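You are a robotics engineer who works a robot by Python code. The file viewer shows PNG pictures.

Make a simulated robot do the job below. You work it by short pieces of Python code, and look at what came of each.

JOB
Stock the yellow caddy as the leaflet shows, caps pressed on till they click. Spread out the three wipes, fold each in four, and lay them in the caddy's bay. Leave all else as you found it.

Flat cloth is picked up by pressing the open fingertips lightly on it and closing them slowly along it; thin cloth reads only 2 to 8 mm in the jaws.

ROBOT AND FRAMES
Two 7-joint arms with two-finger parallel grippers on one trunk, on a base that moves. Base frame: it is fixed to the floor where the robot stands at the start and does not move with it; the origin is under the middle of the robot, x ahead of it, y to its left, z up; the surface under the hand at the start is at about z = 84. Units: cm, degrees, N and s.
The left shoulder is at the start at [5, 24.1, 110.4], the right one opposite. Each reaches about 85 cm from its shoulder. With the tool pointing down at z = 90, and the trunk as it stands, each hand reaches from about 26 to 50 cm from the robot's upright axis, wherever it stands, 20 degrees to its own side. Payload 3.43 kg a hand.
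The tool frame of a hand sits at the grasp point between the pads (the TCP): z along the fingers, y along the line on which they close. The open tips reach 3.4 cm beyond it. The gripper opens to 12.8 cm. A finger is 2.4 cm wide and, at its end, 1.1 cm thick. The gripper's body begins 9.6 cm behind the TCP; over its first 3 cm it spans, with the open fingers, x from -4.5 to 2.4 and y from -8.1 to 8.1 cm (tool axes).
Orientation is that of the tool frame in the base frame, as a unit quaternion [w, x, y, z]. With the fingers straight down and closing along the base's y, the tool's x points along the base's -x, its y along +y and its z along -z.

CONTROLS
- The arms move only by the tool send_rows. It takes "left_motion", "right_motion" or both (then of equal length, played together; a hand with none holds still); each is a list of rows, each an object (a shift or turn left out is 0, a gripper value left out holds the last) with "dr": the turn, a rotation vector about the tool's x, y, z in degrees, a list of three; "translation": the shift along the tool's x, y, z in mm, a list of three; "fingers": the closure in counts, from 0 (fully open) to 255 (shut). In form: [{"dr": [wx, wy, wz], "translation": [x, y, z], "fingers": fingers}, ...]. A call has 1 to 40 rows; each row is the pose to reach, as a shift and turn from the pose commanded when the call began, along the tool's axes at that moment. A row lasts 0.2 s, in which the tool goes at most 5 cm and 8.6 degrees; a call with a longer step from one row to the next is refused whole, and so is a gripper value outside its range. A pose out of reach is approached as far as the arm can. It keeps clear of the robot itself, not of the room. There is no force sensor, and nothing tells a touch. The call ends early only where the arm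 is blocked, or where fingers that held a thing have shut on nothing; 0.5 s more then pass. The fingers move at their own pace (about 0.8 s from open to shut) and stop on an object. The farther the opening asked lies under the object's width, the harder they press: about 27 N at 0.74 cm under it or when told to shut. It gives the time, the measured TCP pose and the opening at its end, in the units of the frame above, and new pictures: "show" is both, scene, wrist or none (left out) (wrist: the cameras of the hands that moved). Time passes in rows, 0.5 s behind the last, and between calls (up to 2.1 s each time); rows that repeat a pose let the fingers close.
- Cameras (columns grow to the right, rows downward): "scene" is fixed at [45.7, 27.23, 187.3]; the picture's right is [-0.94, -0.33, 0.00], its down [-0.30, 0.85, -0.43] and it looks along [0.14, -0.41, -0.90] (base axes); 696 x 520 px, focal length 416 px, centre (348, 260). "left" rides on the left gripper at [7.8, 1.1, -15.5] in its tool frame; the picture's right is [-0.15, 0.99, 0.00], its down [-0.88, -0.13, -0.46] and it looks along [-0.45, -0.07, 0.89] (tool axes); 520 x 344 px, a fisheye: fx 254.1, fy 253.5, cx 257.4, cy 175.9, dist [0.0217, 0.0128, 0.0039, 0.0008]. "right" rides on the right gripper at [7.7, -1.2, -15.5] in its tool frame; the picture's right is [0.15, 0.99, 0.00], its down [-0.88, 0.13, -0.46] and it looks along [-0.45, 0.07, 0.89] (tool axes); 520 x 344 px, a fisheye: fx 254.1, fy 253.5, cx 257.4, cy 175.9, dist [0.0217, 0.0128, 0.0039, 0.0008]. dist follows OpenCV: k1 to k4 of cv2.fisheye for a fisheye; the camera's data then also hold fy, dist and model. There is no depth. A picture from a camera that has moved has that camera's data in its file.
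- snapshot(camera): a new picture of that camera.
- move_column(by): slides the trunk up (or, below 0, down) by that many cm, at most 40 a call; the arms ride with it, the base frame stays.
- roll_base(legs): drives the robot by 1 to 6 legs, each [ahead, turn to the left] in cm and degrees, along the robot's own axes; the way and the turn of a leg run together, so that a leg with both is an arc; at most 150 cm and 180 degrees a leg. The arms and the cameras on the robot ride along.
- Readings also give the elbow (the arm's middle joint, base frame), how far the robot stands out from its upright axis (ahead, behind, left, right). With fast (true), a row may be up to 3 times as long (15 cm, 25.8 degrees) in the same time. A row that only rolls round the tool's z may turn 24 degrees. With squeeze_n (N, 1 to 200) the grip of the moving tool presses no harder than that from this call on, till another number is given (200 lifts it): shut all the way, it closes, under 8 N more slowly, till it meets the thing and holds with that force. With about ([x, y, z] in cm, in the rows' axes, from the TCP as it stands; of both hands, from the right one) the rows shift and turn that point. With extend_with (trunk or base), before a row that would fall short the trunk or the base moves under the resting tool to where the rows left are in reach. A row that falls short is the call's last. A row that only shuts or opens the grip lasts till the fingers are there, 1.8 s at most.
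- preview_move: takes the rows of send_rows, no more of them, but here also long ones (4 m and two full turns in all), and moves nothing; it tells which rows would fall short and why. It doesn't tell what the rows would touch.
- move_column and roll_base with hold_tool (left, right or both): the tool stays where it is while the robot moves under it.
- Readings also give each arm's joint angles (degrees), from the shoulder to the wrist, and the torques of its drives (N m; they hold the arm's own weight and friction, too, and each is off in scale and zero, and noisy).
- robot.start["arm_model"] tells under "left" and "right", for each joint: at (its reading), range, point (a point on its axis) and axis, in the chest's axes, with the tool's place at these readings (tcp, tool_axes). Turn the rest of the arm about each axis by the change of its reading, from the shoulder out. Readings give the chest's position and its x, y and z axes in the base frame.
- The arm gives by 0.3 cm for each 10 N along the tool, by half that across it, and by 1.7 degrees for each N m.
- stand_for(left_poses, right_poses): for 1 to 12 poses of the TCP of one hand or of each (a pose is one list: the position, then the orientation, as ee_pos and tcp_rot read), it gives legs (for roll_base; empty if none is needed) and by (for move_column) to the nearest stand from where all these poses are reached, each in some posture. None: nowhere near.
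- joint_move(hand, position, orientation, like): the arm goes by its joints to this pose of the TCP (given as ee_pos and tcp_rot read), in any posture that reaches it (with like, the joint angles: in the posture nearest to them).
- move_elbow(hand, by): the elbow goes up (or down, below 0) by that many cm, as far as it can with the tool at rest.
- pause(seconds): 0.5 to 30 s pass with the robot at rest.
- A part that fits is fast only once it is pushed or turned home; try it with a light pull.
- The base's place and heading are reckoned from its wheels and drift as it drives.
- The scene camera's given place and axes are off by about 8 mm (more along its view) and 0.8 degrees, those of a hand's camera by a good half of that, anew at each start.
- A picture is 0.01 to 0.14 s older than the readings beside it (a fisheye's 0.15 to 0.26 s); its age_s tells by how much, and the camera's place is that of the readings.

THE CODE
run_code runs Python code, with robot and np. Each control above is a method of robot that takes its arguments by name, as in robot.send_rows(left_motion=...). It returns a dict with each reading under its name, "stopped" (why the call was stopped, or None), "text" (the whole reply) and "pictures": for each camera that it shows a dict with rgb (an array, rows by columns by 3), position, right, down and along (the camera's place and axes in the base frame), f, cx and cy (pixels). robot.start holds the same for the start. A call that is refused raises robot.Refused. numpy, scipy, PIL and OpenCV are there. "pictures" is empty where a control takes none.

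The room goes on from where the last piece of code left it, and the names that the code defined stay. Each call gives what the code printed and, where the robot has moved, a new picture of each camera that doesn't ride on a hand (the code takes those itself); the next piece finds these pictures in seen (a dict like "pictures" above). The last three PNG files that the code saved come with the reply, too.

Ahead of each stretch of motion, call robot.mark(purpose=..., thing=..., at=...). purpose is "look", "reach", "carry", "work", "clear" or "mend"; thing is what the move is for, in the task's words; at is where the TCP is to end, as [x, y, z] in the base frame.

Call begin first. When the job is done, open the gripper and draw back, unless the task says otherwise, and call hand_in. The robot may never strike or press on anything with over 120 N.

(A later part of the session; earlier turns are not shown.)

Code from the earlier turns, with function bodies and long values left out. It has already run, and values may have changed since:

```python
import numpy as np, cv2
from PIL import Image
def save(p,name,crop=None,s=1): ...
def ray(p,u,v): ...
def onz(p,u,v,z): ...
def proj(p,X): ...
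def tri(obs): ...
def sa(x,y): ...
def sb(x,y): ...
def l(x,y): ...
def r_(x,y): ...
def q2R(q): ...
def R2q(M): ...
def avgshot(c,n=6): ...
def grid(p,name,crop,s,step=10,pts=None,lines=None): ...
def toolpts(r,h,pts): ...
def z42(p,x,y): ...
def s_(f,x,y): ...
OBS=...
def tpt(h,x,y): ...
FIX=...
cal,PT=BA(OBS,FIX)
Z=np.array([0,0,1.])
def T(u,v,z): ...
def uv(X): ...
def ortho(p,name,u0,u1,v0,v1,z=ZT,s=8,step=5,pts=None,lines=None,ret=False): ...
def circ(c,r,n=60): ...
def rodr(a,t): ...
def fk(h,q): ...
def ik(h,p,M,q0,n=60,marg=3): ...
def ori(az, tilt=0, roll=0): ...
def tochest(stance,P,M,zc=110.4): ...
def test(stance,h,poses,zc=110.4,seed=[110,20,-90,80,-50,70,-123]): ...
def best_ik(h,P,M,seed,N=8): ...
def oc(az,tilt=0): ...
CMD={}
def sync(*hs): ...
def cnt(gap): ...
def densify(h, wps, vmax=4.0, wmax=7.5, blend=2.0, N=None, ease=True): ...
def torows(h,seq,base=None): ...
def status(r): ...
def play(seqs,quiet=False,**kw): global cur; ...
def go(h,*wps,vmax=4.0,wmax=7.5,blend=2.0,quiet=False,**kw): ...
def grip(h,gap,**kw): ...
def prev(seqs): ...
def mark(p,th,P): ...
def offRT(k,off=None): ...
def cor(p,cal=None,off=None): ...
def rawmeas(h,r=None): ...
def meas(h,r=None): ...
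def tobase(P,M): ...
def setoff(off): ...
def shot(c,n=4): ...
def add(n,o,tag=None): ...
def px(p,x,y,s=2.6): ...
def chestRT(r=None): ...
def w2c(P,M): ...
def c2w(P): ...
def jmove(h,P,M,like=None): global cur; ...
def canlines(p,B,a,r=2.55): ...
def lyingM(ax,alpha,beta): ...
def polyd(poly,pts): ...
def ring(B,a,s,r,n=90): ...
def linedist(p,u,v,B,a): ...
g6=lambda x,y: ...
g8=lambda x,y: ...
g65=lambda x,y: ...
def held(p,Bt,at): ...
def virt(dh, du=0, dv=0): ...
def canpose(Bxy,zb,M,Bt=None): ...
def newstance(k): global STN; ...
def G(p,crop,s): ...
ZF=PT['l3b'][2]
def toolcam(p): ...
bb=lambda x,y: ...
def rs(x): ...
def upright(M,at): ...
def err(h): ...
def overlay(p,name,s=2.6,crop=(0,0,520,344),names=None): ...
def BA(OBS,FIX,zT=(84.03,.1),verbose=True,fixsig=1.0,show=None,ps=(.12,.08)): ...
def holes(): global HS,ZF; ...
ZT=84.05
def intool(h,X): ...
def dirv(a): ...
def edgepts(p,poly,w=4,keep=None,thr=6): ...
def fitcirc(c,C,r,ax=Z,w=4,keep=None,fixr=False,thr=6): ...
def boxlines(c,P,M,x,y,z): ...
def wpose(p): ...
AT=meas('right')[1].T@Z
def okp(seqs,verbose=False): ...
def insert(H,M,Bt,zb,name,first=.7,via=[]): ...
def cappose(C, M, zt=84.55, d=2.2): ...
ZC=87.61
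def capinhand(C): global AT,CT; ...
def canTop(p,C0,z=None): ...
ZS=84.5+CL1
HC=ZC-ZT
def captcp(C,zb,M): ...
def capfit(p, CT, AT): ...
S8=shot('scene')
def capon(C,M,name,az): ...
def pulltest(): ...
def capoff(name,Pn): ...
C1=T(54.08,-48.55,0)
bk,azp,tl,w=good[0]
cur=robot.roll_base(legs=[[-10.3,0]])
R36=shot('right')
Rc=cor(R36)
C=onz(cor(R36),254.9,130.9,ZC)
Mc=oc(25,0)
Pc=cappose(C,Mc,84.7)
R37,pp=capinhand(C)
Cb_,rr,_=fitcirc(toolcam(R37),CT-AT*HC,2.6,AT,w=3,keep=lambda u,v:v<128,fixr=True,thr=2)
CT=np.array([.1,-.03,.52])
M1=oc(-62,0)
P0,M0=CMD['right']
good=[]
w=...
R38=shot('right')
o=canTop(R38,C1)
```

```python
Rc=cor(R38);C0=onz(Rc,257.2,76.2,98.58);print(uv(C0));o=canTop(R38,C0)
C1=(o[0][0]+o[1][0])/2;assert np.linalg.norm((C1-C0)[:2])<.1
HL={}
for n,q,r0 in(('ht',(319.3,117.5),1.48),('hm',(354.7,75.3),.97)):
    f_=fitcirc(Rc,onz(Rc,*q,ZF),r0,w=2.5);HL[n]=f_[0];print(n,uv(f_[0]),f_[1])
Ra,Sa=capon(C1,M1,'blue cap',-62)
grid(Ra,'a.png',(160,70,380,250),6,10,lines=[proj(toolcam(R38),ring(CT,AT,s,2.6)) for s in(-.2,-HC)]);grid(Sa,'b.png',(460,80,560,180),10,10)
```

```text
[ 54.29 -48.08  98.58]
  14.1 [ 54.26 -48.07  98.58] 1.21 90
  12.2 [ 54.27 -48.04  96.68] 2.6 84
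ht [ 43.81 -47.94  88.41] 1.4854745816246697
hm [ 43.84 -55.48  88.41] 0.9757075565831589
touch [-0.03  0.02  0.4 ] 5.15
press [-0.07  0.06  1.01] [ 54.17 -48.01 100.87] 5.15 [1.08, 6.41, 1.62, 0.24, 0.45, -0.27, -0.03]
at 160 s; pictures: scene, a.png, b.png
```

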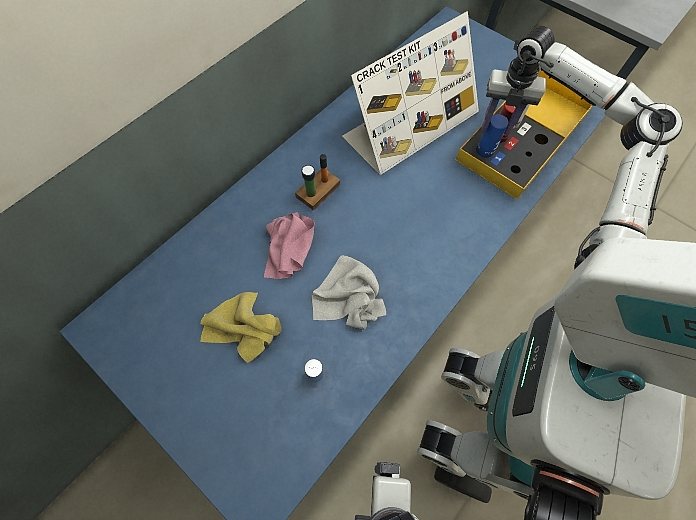

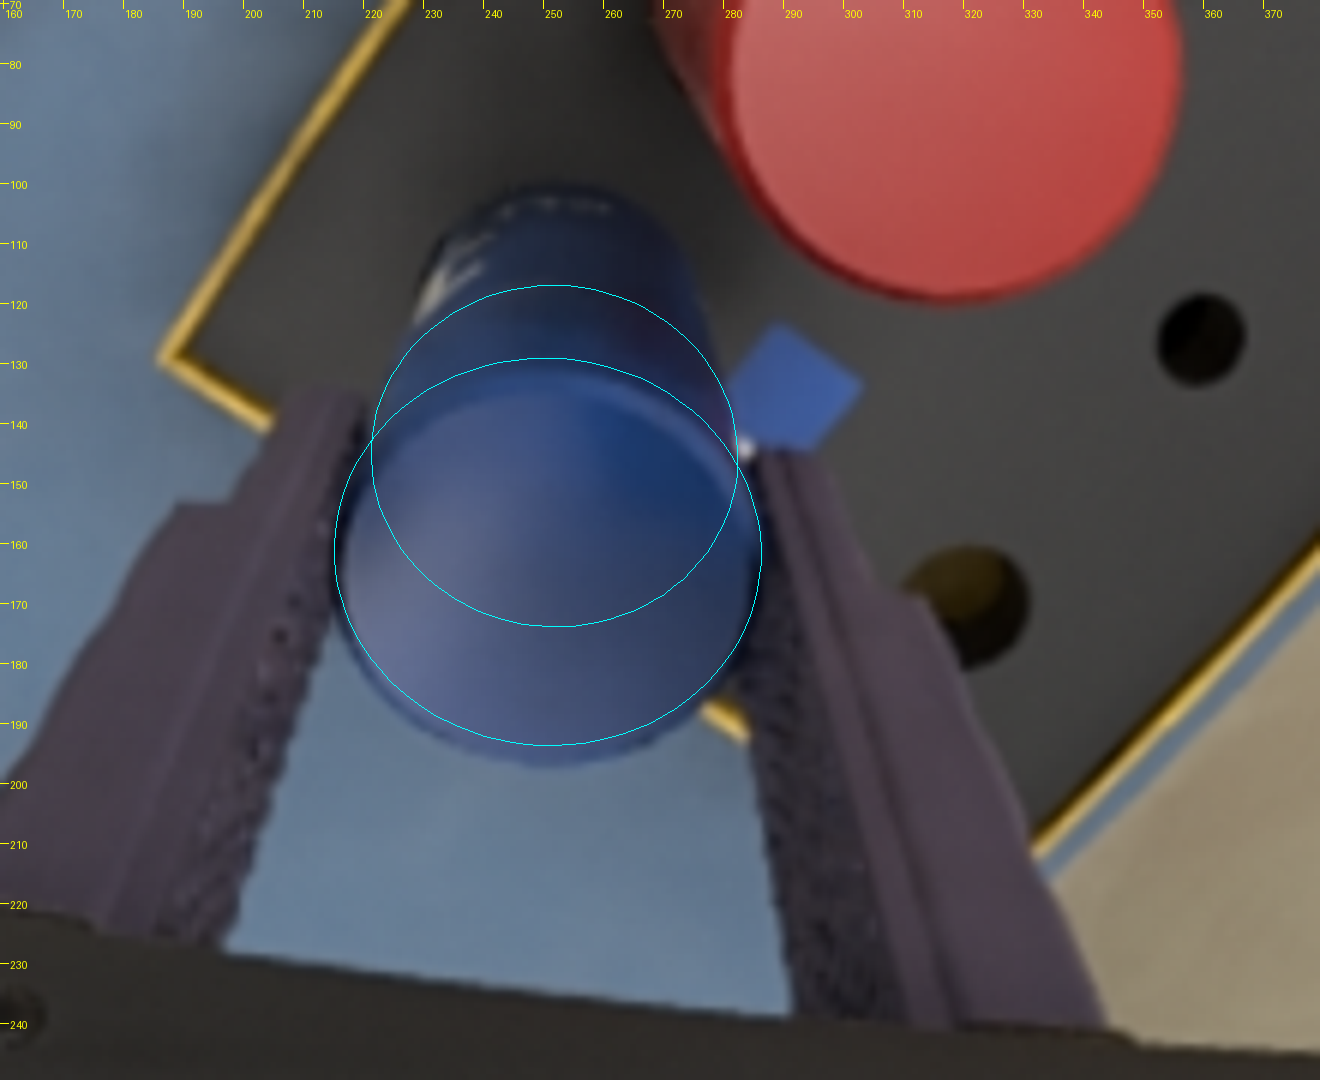

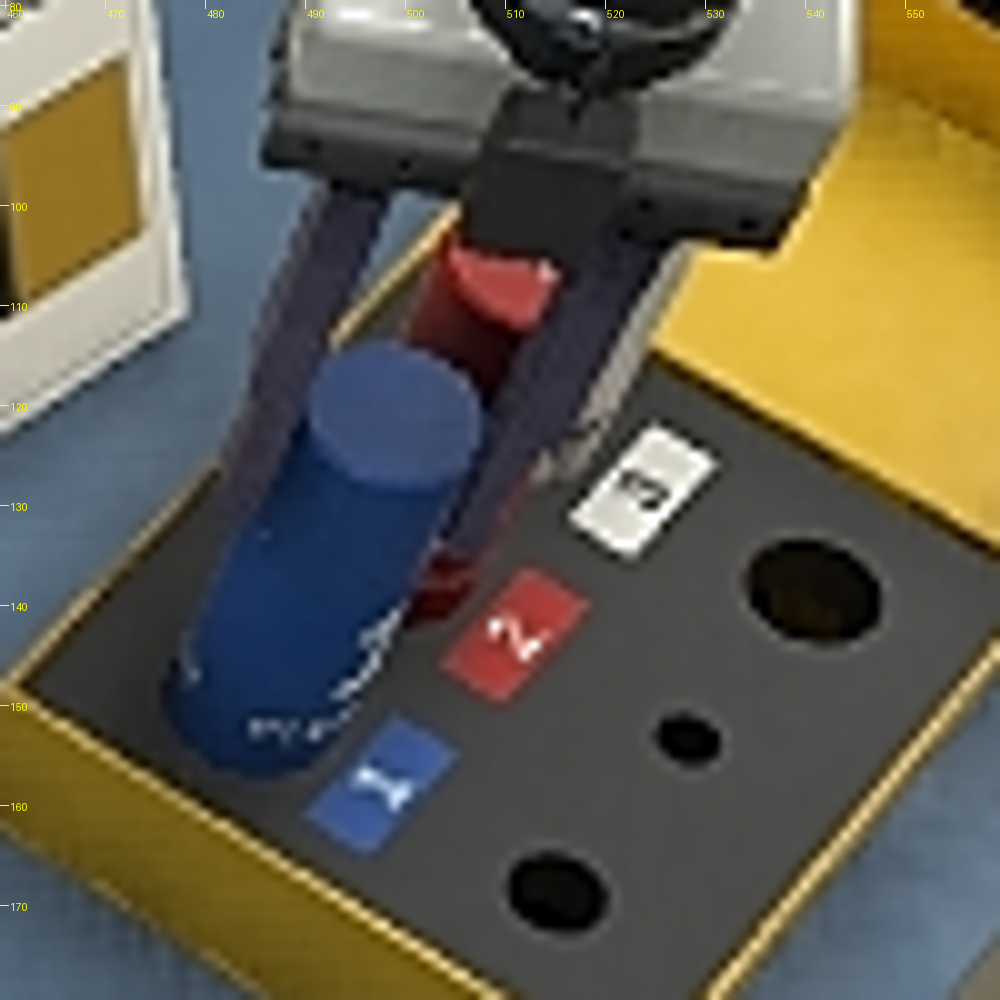

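```python
Pn,Sb=pulltest()
Image.fromarray(np.hstack([Sa['rgb'][90:180,460:540],Sb['rgb'][90:180,460:540]])).resize((1440,810),Image.BICUBIC).save('a.png')
```

```text
pull [-0.   -0.02 -0.15] 5.15
at 162 s; pictures: scene, a.png
```

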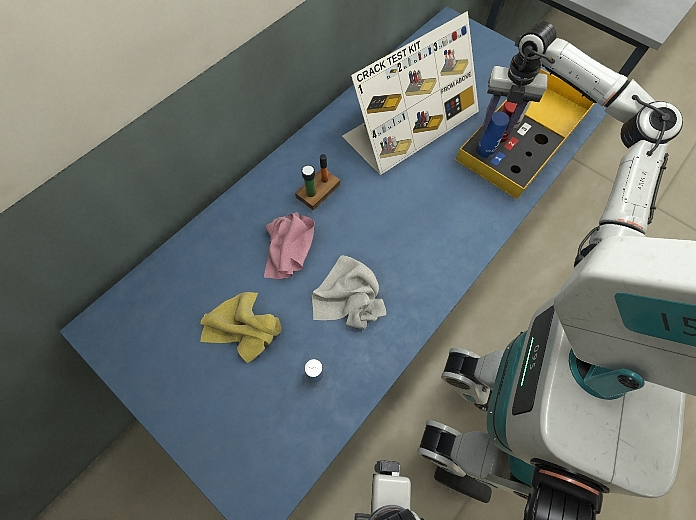

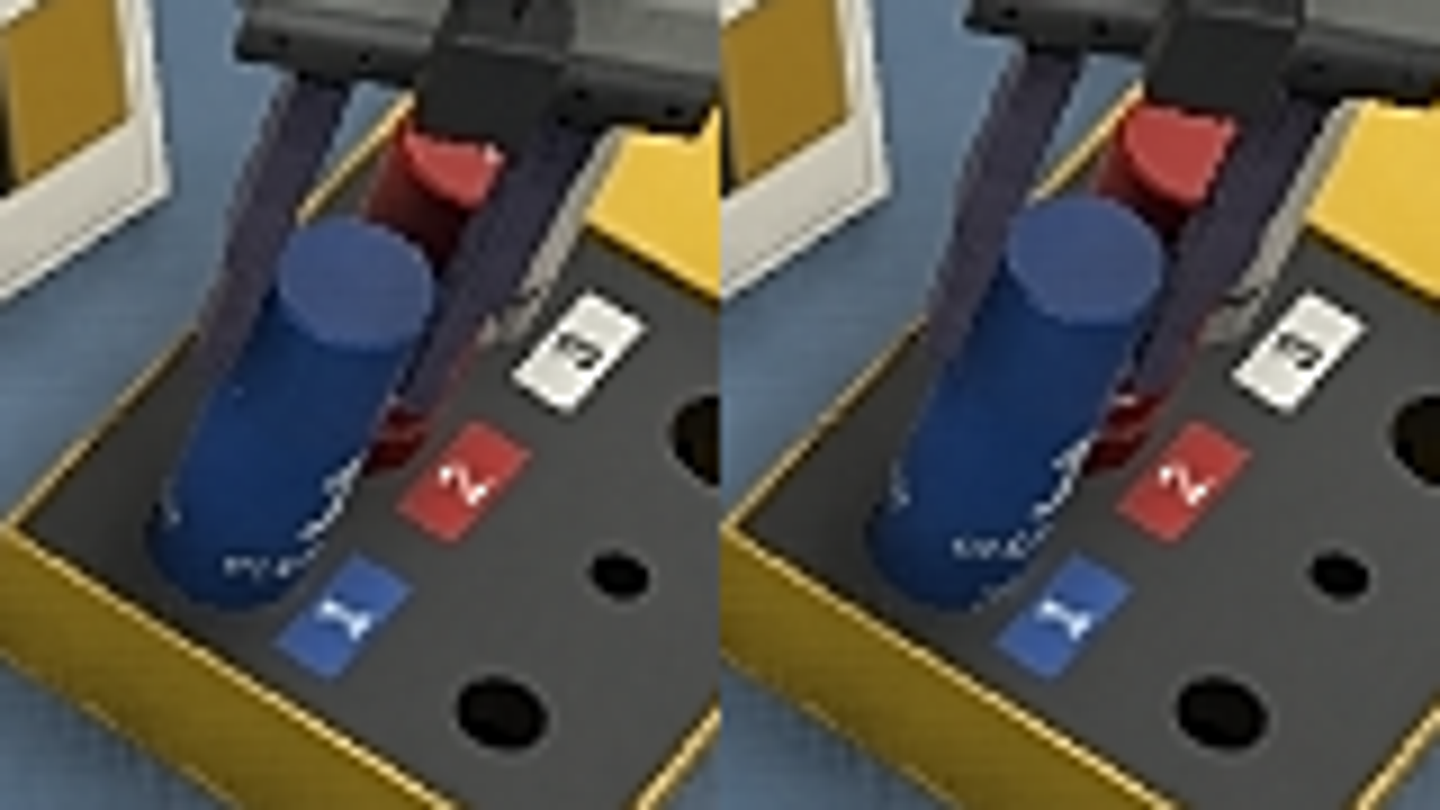

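```python
capoff('blue cap',Pn)
P0,M0=CMD['right'];Mc=oc(55,16);Pc=cappose(PT['jar'],Mc,88.4,1.9)
good=[]
for m1,a1,t1 in [((52,-28,103),-20,30),((52,-30,101),-10,36),((50,-28,100),0,38)]:
  for m2,a2,t2 in [((54,3,100),35,26),((56,-3,100),20,34)]:
    w=[(P0+Z*5,M0,None,2),(T(52,-40,105),oc(-45,14),None,3),(T(*m1),oc(a1,t1),None,3.5),(T(*m2),oc(a2,t2),8.5,3.5),(Pc-8*Mc[:,2],Mc,8.5,2.5)]
    if okp({'right':densify('right',w+[(Pc,Mc)])}): good.append(w);print('OK',m1,m2)
mark('reach','test block',Pc);go('right',*good[0],squeeze_n=200)
R39=shot('right');Rc=cor(R39)
grid(R39,'a.png',(120,30,400,260),4.5,10,lines=[proj(Rc,circ([*PT['jar'][:2],z],2)) for z in(ZT,91.3)])
```

```text
34 right hand would fall short: row 23, 24, 25, 26, 27, 28, 29, 30, 31, 32, 33, 34 (row 23: joint 1, 2 at its end (1 is at the shoulder); short by 1.6 cm and 1.0 degrees; an
   35 right hand would fall short: row 24, 25, 26, 27, 28, 29, 30, 31, 32, 33, 34, 35 (row 24: joint 1, 2 at its end (1 is at the shoulder); short by 2.0 cm and 2.0 degrees; an
   36 right hand would fall short: row 25, 26, 27, 28, 29, 30, 31, 32, 33, 34, 35, 36 (row 25: joint 1, 2 at its end (1 is at the shoulder); short by 1.6 cm and 1.0 degrees; an
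   37 right hand would fall short: row 26, 27, 28, 29, 30, 31, 32, 33, 34, 35, 36, 37 (row 26: joint 1, 2 at its end (1 is at the shoulder); short by 2.0 cm and 2.0 degrees; an
OK (50, -28, 100) (54, 3, 100)
OK (50, -28, 100) (56, -3, 100)
t 171.0 stopped None
  left [ 21.62  44.49 111.94] err [-0.03 -0.01 -0.02] 0.1deg gap 12.8 [ 159.   67. -120.  111.  -54.  113. -118.]
  right [47.1  30.14 99.7 ] err [-0.01 -0.02  0.01] 0.2deg gap 8.34 [  94.   -9.  -71.   63. -104.   95.   33.]
at 171 s; pictures: scene, a.png
```

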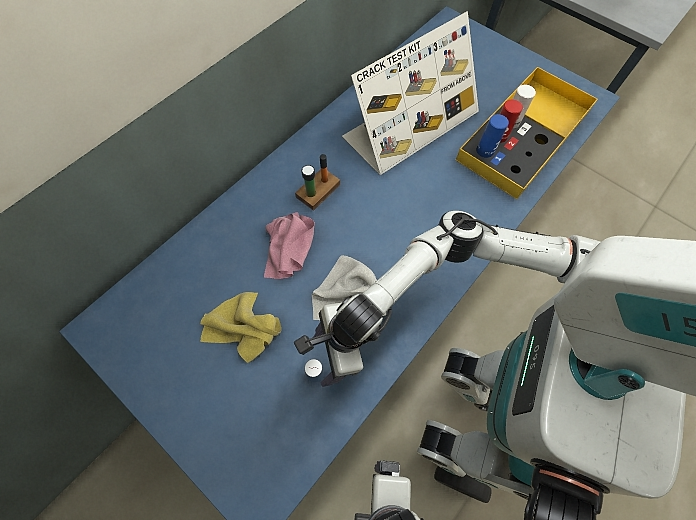

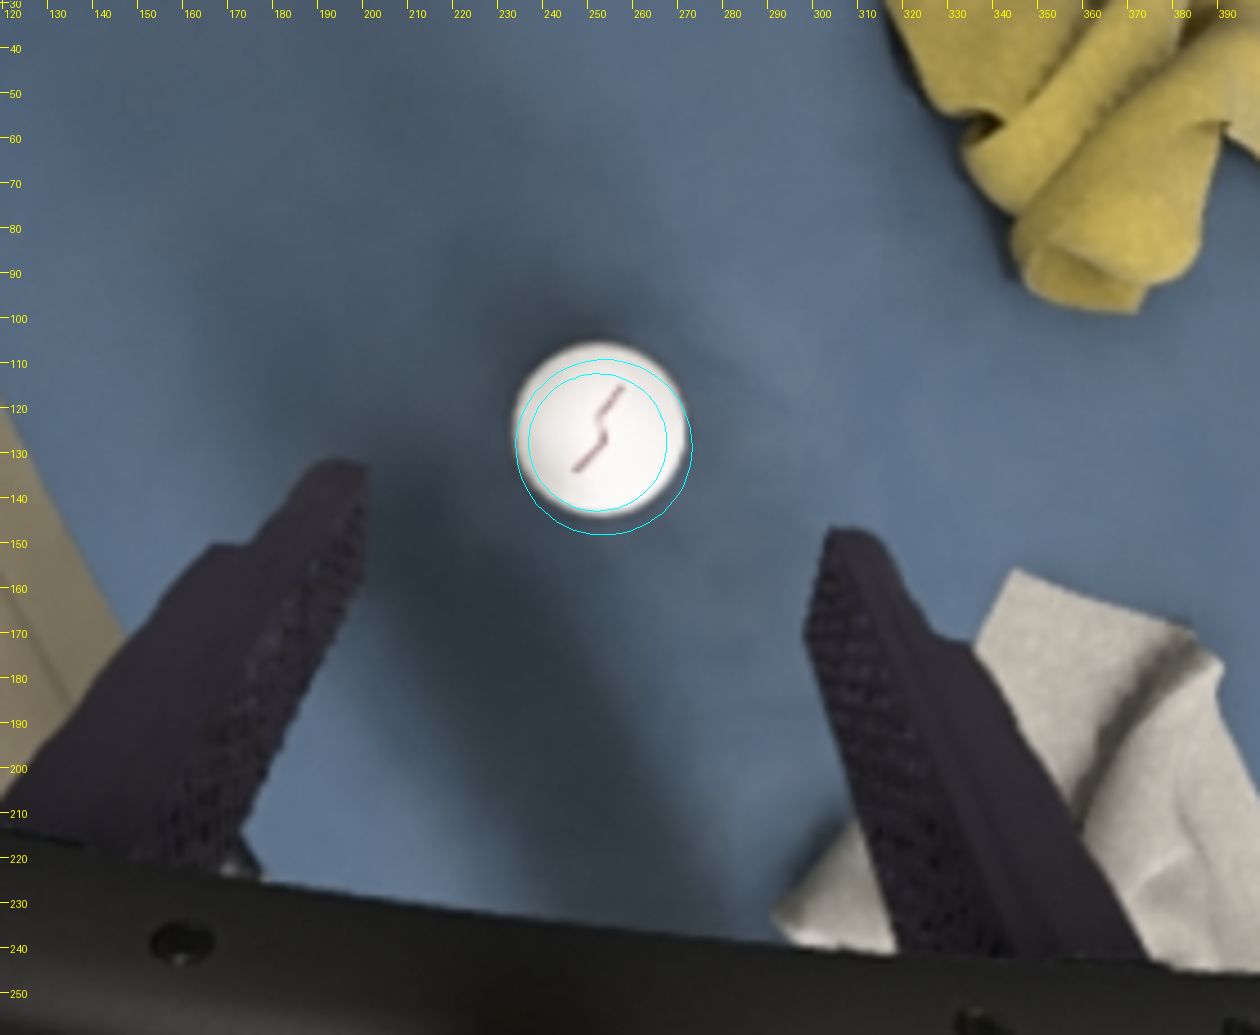

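```python
ZJ=91.27;C,rj,pp=fitcirc(Rc,onz(Rc,252.8,124.8,ZJ),1.95,w=2.5);print(uv(C),rj)
Pc=cappose(C,Mc,88.4,1.9)
go('right',(Pc-3.5*Mc[:,2],Mc,7.5,1.4),(Pc,Mc,5.6,1.0),quiet=True)
R40=shot('right');C,rj,pp=fitcirc(cor(R40),C,rj,w=4);print('before closing',uv(C),rj)
grip('right',0)
R41=shot('right');AT=meas('right')[1].T@Z;c0=intool('right',C)
JT,rr,pp=fitcirc(toolcam(R41),c0,rj,AT,w=4);print(JT,c0,rr)
BT=JT-AT*(ZJ-ZT)
HJ=HL['hm']+T(0,-7.55,0);Mj=oc(-35,16);P0,M0=CMD['right'];good=[]
for m2,a2,t2,m1,a1,t1 in [((52,3,98),35,22,(48,-28,98),-5,24),((52,3,98),35,26,(50,-28,99),0,36)]:
    w=[(P0+Z*5,M0,None,1.5),(T(*m2),oc(a2,t2),None,3),(T(*m1),oc(a1,t1),None,3),(T(41,-46,100),oc(-25,18),None,3),(canpose(HJ-5.5*dirv(-60),ZF+3,Mj,BT),Mj,None,2)]
    if okp({'right':densify('right',w+[(canpose(HJ,ZF+1,Mj,BT),Mj),(canpose(HJ,84.5,Mj,BT),Mj)])}): good.append(w);print('OK',m1)
mark('carry','test block',canpose(HJ,84.6,Mj,BT));go('right',*good[0])
R42=shot('right');Rc=cor(R42)
J2,rr,pp=fitcirc(toolcam(R42),JT,rj,AT,w=4);print('in hand',J2,rr)
grid(R42,'a.png',(140,30,380,240),5.5,10,pts=pp,lines=[proj(Rc,circ(HJ,2.08))])
```

```text
[48.77 32.8  91.27] 1.9412653749377504
before closing [48.82 32.67 91.27] 1.916745478139683
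t 174.2 stopped None
  left [ 21.62  44.49 111.95] err [-0.03 -0.01 -0.01] 0.0deg gap 12.8 [ 159.   67. -120.  111.  -54.  113. -118.]
  right [48.42 32.37 92.  ] err [-0.05 -0.01  0.  ] 0.2deg gap 3.92 [  87.  -12.  -76.   57. -108.   87.   30.]
[ 0.23 -0.11  0.83] [0.25 0.15 0.83] 1.9360743358235437
OK (48, -28, 98)
OK (50, -28, 99)
t 182.1 stopped None
  left [ 21.63  44.47 111.94] err [-0.02 -0.03 -0.02] 0.1deg gap 12.8 [ 159.   68. -120.  111.  -54.  113. -118.]
  right [ 40.68 -58.15  99.29] err [ 0.   -0.08 -0.07] 0.2deg gap 3.92 [ 79. 126. -66.  99. -88.  90.  27.]
in hand [ 0.2  -0.07  0.82] 1.934228864041347
at 182 s; pictures: scene, a.png
```

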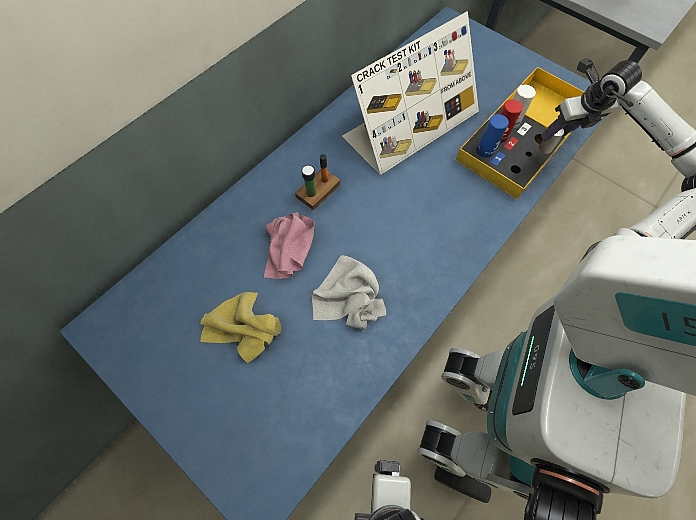

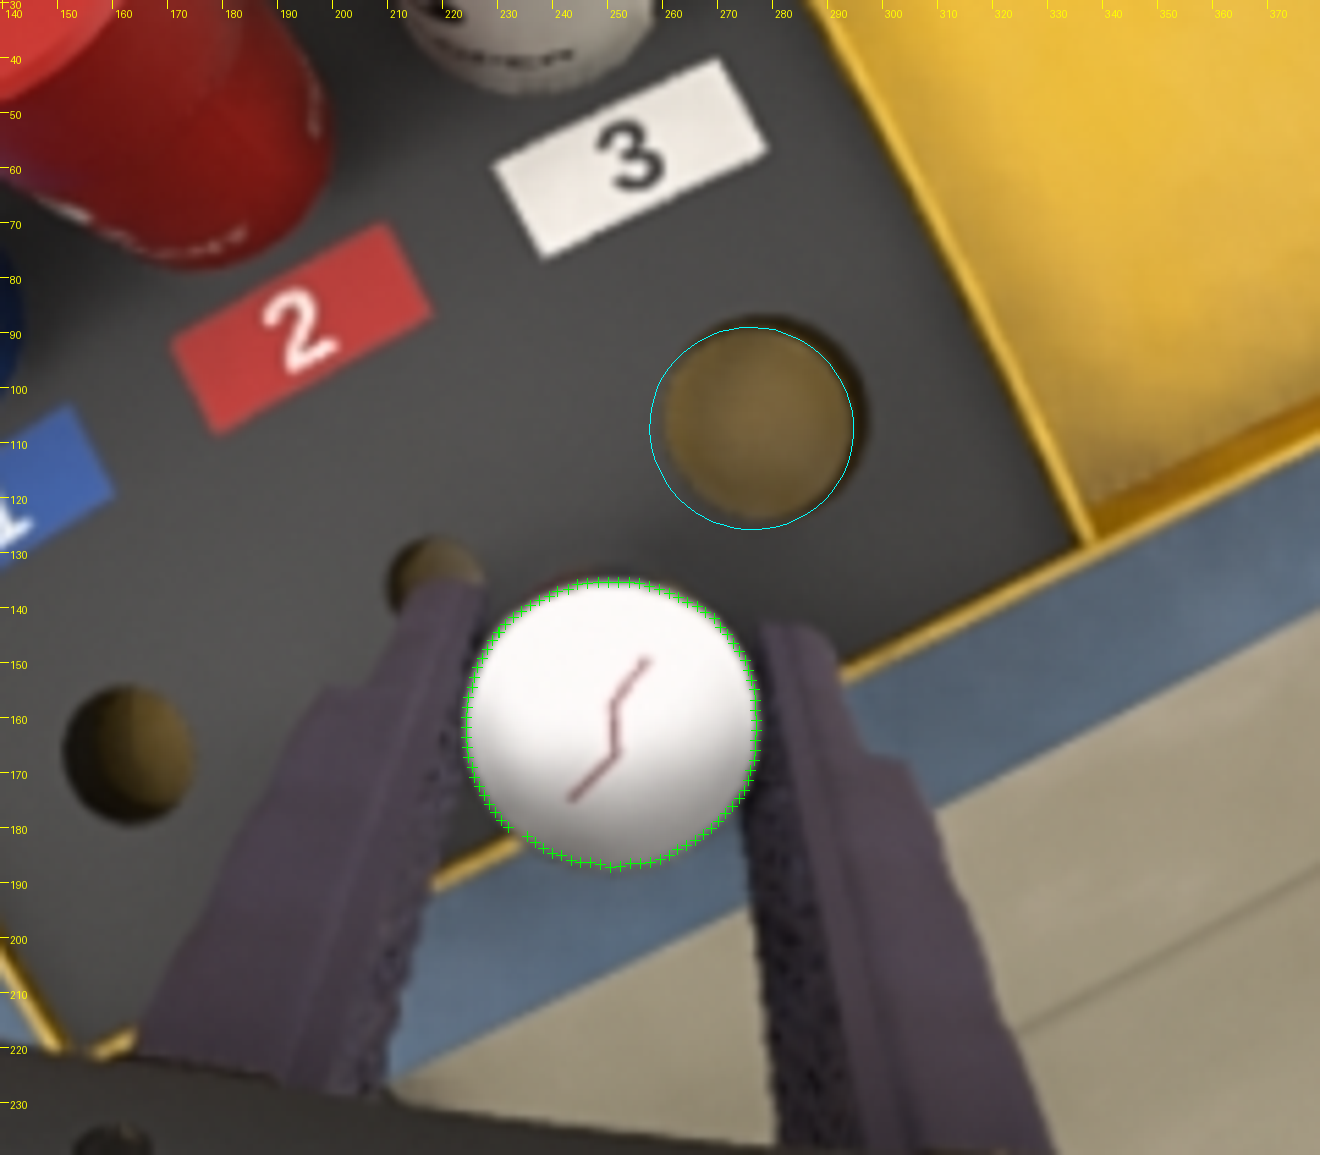

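```python
HJ,rr,pp=fitcirc(Rc,onz(Rc,278.9,105.4,ZF),2.08,w=1.5);print(uv(HJ),rr,uv(onz(Rc,278.9,105.4,ZF)))
HJ=(HJ+onz(Rc,278.9,105.4,ZF))/2
f_=fitcirc(Rc,onz(Rc,163,166.8,ZF),1.48,w=2);print('ht',uv(f_[0]),f_[1])
print(AT);AT[1]=0;BT=np.array([.21,-.06,.82])-AT*(ZJ-ZT)
ok=insert(HJ,Mj,BT,84.65,'test block',first=.6)
R43=shot('right');grid(R43,'a.png',(140,30,380,240),5.5,10,lines=[proj(toolcam(R42),ring(J2,AT,0,1.93))])
```

```text
[ 43.93 -63.41  88.41] 2.0953271876540165 [ 43.91 -63.39  88.41]
ht [ 43.86 -48.22  88.41] 1.5049855012291937
[ 0.28 -0.   -0.96]
in? [-0.09  0.12  1.14] [-3.38, 1.06, -0.46, -0.22, 0.77, 0.39, 0.05]
at 185 s; pictures: scene, a.png
```

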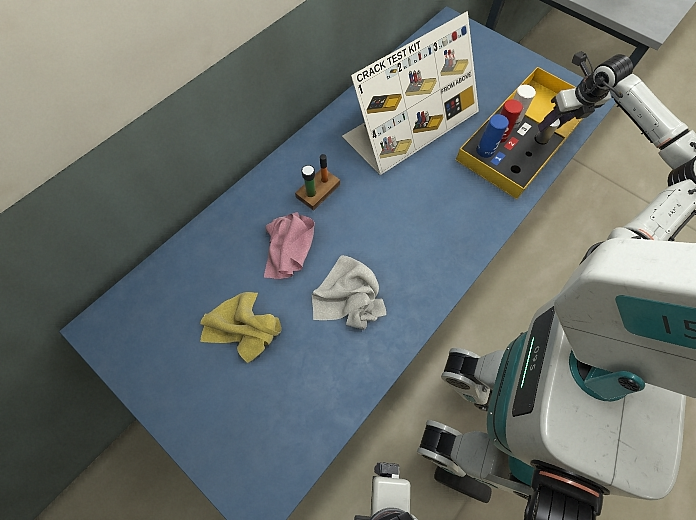

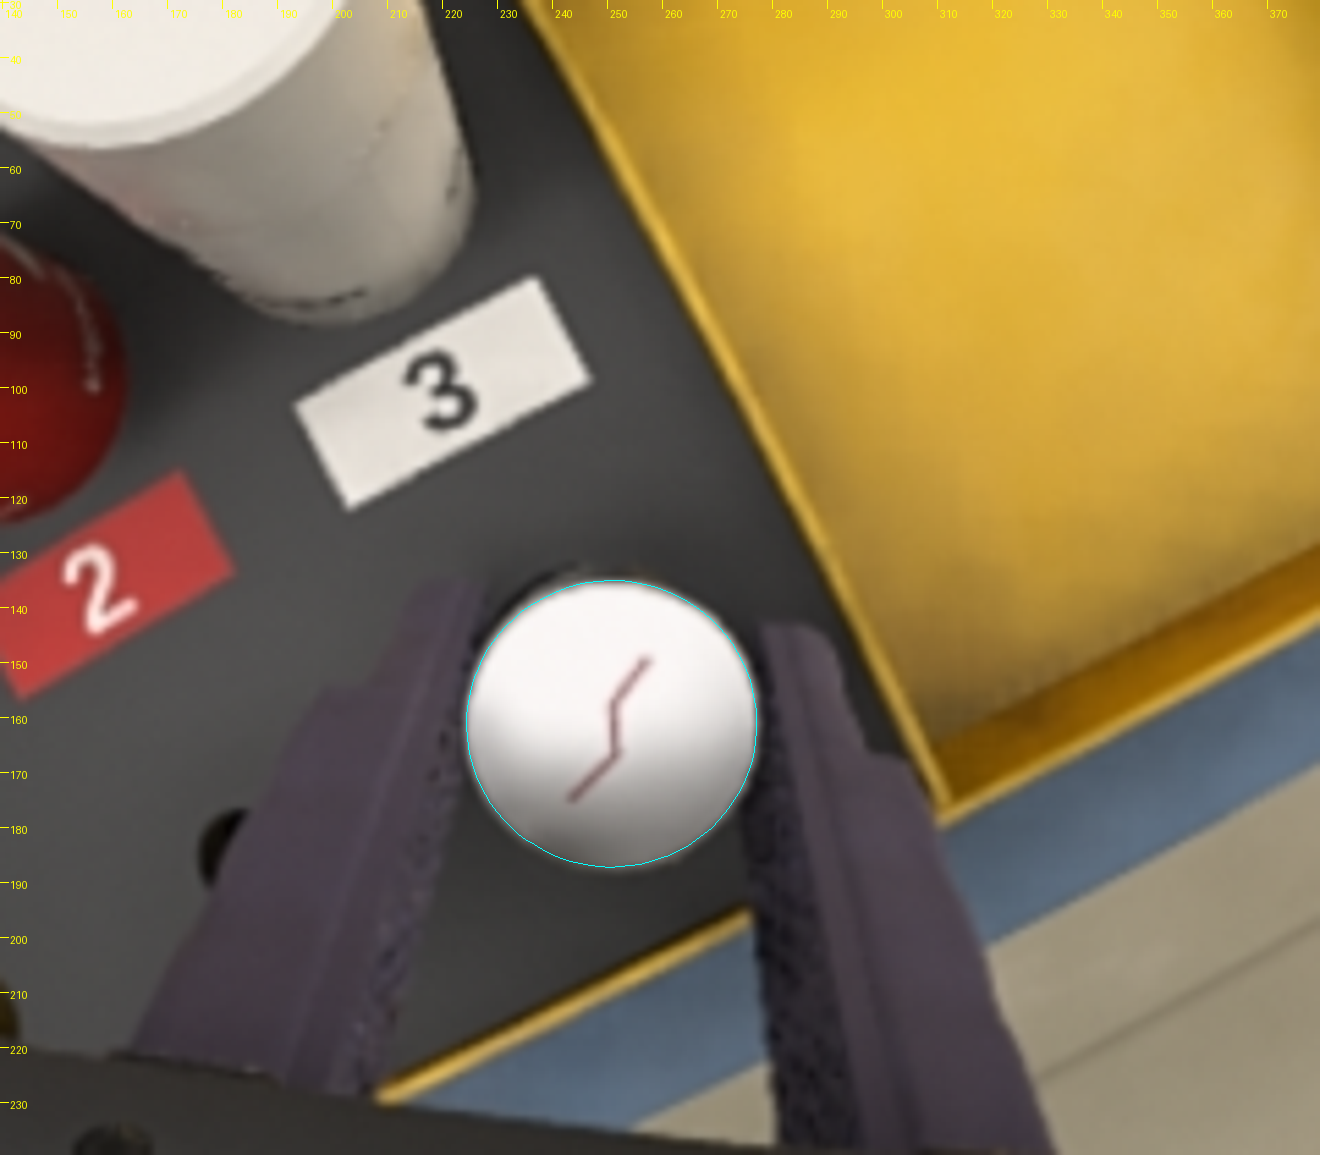

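```python
g=lambda x,y:(140+x/5.5-.5,30+y/5.5-.5)
A42=[g(492,165),g(719,57),g(769,150),g(543,261),g(385,221),g(435,315),g(218,436)]
A43=[g(293,405),g(539,275),g(593,380),g(348,512),g(183,468),g(236,573),g(22,700)]
c42,c43=cor(R42),cor(R43)
for z in (88.4,88.95):
    a=np.array([onz(c42,*q,z) for q in A42]);b=np.array([onz(c43,*q,z) for q in A43]);d=b-a
    H=onz(c42,*proj(c42,HJ),z);P,M=meas('right')
    print(z,uv(d)[:,:2].T,'hole now',uv(H+d[:4].mean(0)),'foot',uv(P+M@BT),'top',uv(P+M@J2))
S9=shot('scene');Sc=cor(S9)
grid(S9,'a.png',(515,95,585,160),16,5)
grid(S8,'b.png',(515,95,585,160),16,5)
grid(R43,'c.png',(210,115,300,205),12,5)
```

```text
88.4 [[-0.04 -0.05 -0.05 -0.05 -0.03 -0.05 -0.05]
 [ 0.37  0.36  0.37  0.38  0.35  0.39  0.37]] hole now [ 43.87 -63.03  88.4 ] foot [ 43.94 -63.42  88.96] top [ 43.84 -63.29  96.18]
88.95 [[ 0.   -0.01 -0.   -0.    0.01 -0.01 -0.01]
 [ 0.27  0.27  0.27  0.28  0.24  0.28  0.25]] hole now [ 43.91 -63.05  88.95] foot [ 43.94 -63.42  88.96] top [ 43.84 -63.29  96.18]
at 185 s; pictures: a.png, b.png, c.png
```

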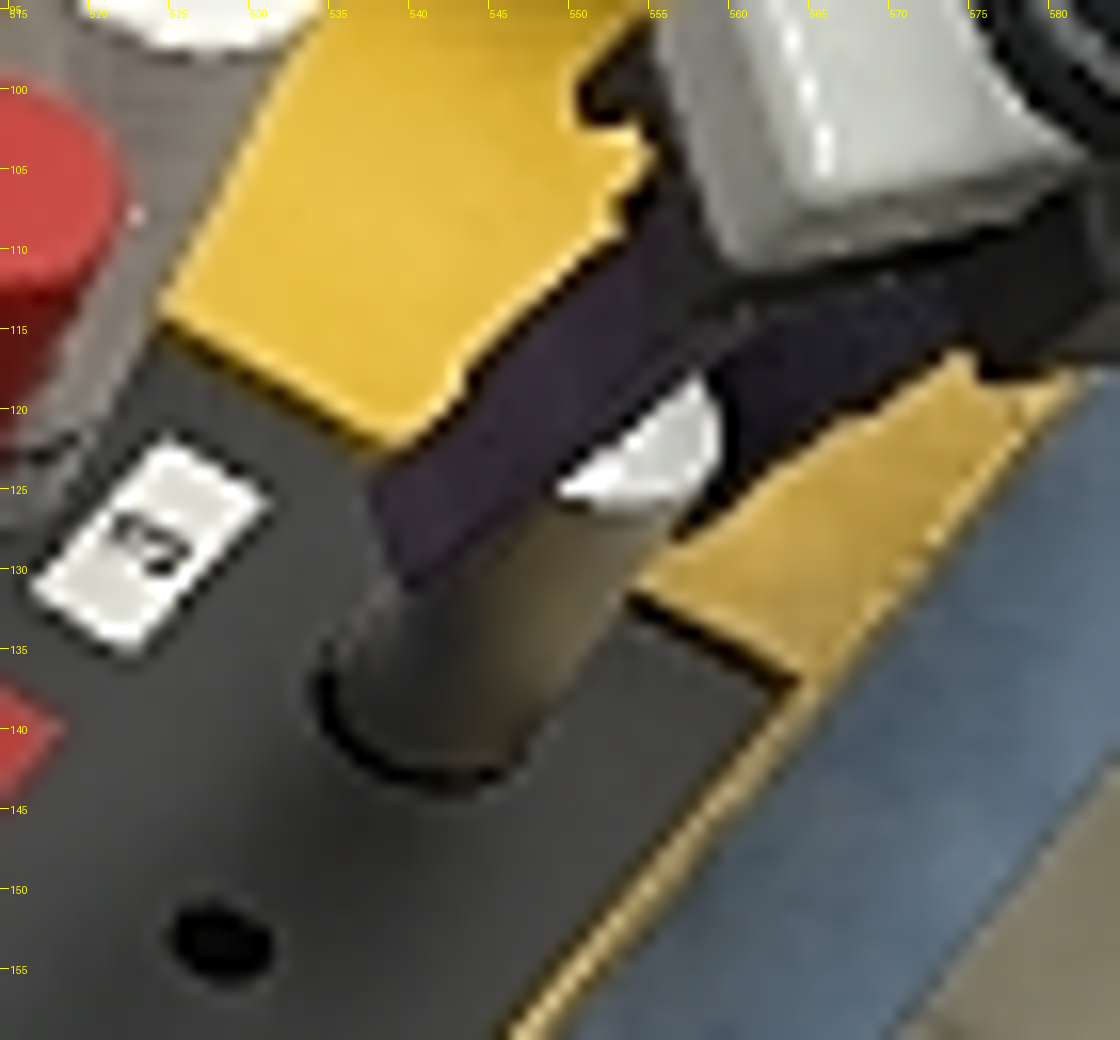

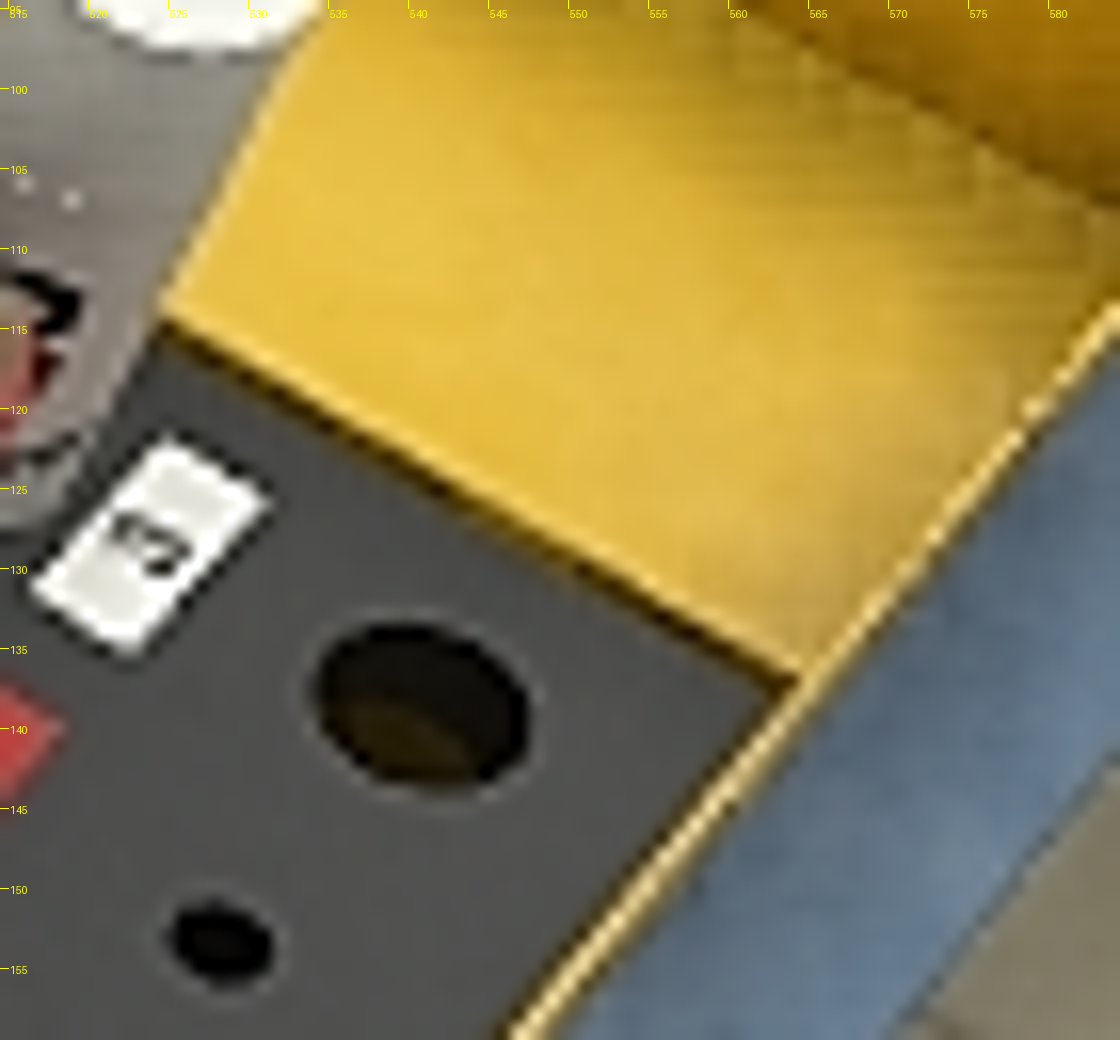

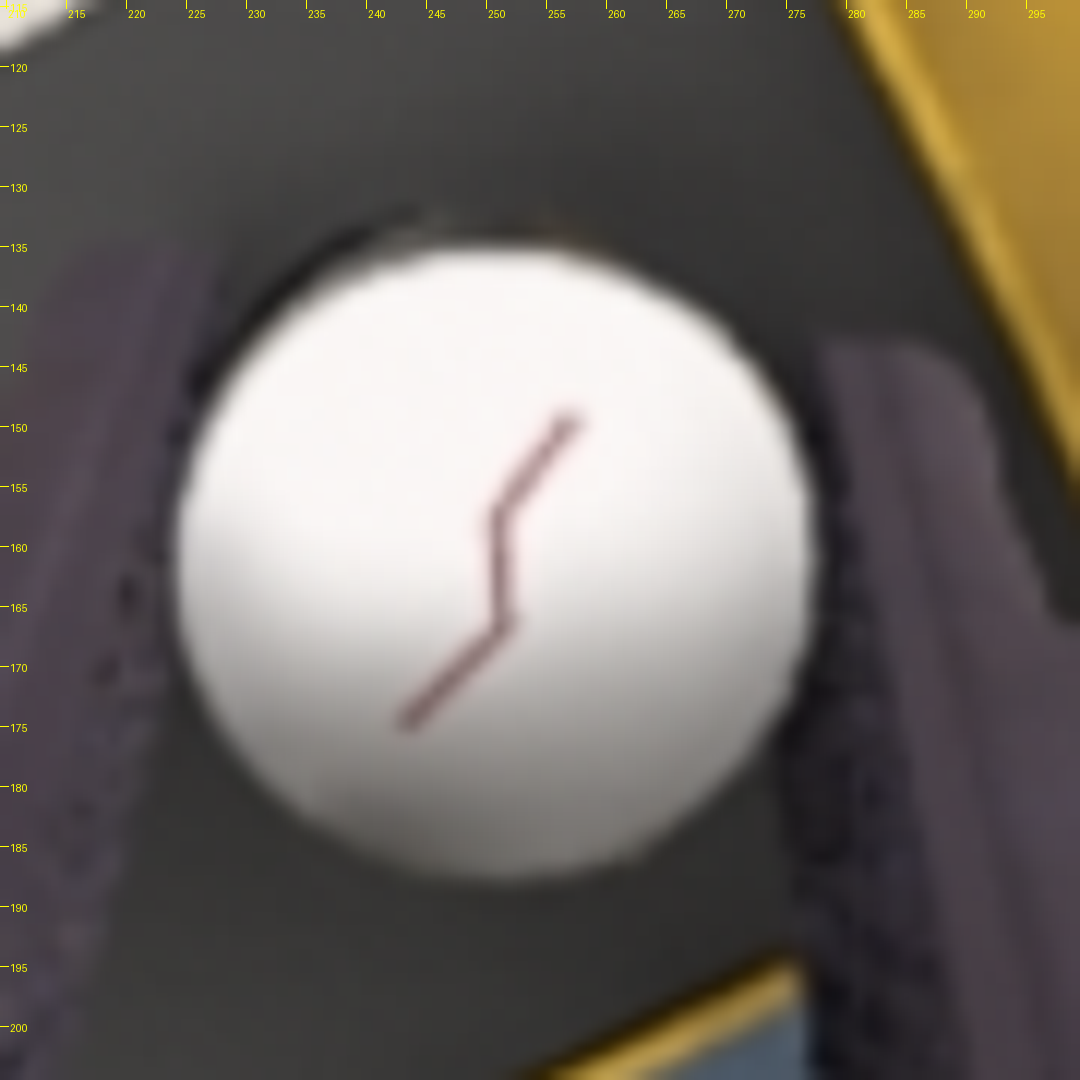

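```python
ZF=88.92
mark('mend','test block',canpose(T(43.9,-63.1,0),84.65,Mj,BT))
go('right',(canpose(HJ,ZF+.35,Mj,BT),Mj,None,.6),(canpose(T(43.9,-63.1,0),ZF+.35,Mj,BT),Mj,None,.4),blend=1)
def drift(pa,pb,u0,u1,v0,v1,z=None):
    # shift (u,v) of the foam plane's pattern from picture pa to picture pb
    z=z or ZF;s=25
    A=ortho(cor(pa),'',u0,u1,v0,v1,z=z,s=s,ret=True).astype(np.float32).mean(2);m=.8
    B=ortho(cor(pb),'',u0-m,u1+m,v0-m,v1+m,z=z,s=s,ret=True).astype(np.float32).mean(2)
    R_=cv2.matchTemplate(B,A,cv2.TM_CCOEFF_NORMED);i,j=np.unravel_index(R_.argmax(),R_.shape)
    return np.array([-(i/s-m),-(j/s-m)]),float(R_.max())
R44=shot('right')
d,sc=drift(R42,R44,48,51.4,-66.4,-60);print(d,sc,drift(R42,R43,48,51.4,-66.4,-60))
H=uv(onz(c42,*proj(c42,HJ),ZF))[:2]+d;P,M=meas('right');print('hole',H,'foot',uv(P+M@BT))
grid(shot('scene'),'a.png',(515,95,585,160),16,5)
```

```text
t 186.1 stopped None
  left [ 21.63  44.47 111.98] err [-0.02 -0.04  0.02] 0.1deg gap 12.8 [ 159.   67. -120.  111.  -54.  113. -118.]
  right [ 43.49 -62.94  97.15] err [-0.03 -0.04 -0.07] 0.2deg gap 3.92 [ 77. 120. -69.  86. -90.  86.  20.]
[-0.    0.32] 0.99364173412323 (array([-0.  ,  0.28]), 0.9965088963508606)
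hole [ 43.92 -63.01] foot [ 43.88 -63.12  89.2 ]
at 186 s; pictures: scene, a.png
```

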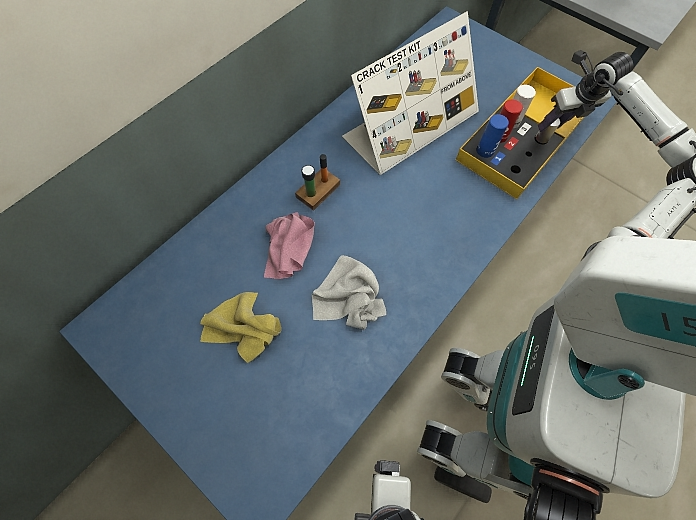

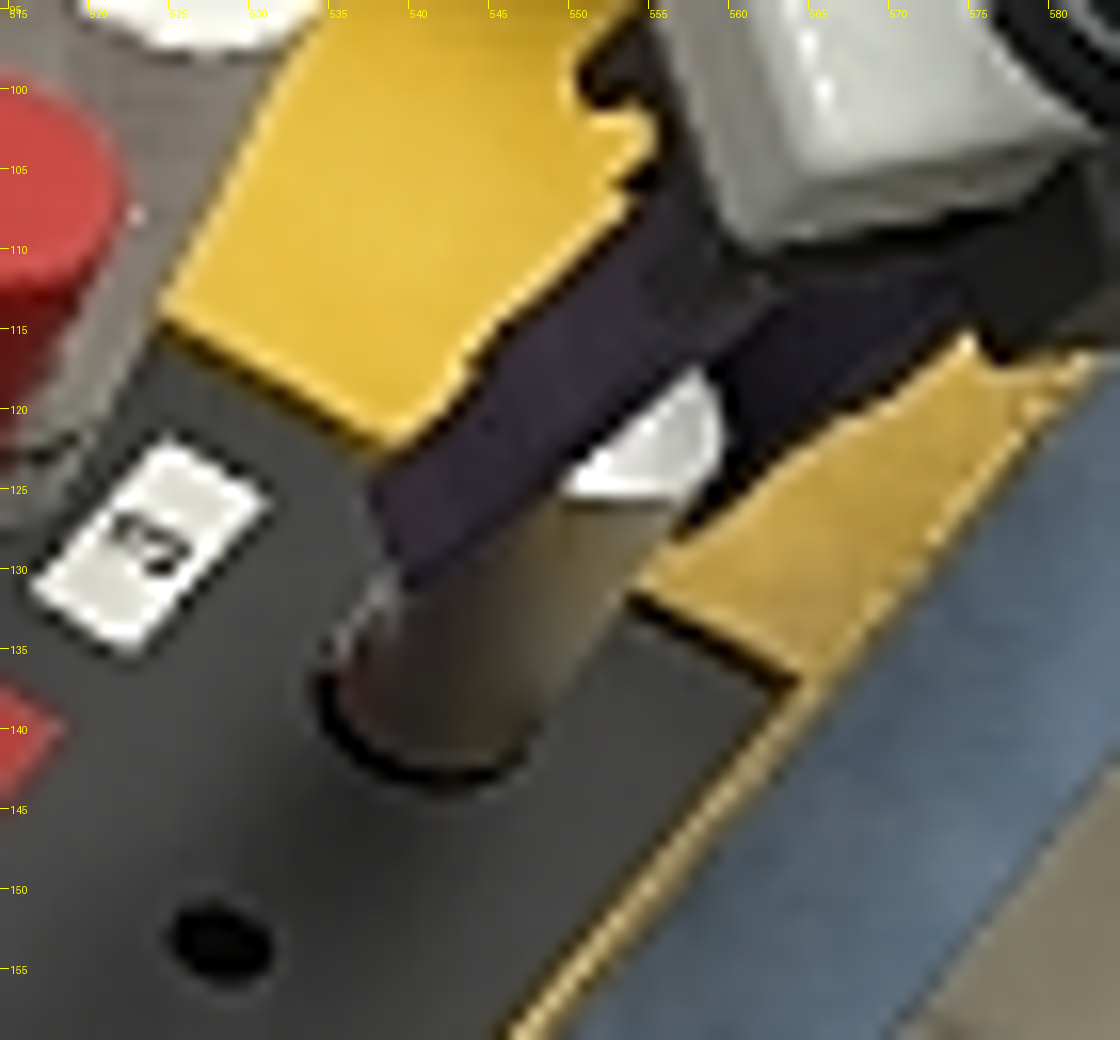

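```python
Hc=T(43.94,-62.99,0)
go('right',(canpose(Hc,ZF+.25,Mj,BT),Mj,None,.3),(canpose(Hc,ZF-.5,Mj,BT),Mj,None,.4),blend=1);e=err('right');print(cur['right_joint torques'])
if abs(e[2])<.15:
    mark('work','test block',canpose(Hc,84.7,Mj,BT))
    go('right',(canpose(Hc,84.7,Mj,BT),Mj,None,.9));print(cur['right_joint torques'])
R45=shot('right');grid(R45,'a.png',(140,30,380,240),5.5,10,lines=[proj(toolcam(R42),ring(J2,AT,0,1.93))])
```

```text
t 187.4 stopped None
  left [ 21.63  44.47 111.96] err [-0.02 -0.04  0.  ] 0.1deg gap 12.8 [ 159.   67. -120.  111.  -54.  113. -118.]
  right [ 43.57 -62.85  96.28] err [ 0.01 -0.05 -0.09] 0.2deg gap 3.92 [ 78. 120. -70.  86. -90.  84.  20.]
[-0.56, 3.97, 7.52, -0.44, -0.06, -0.61, 0.0]
t 188.8 stopped None
  left [ 21.62  44.48 111.95] err [-0.02 -0.02 -0.01] 0.0deg gap 12.8 [ 159.   67. -120.  111.  -54.  113. -118.]
  right [ 43.56 -62.83  92.61] err [ 0.01 -0.03 -0.04] 0.2deg gap 3.92 [ 78. 121. -77.  88. -89.  78.  21.]
[-0.06, 3.64, 7.36, -0.44, 0.05, -0.5, -0.09]
at 189 s; pictures: scene, a.png
```

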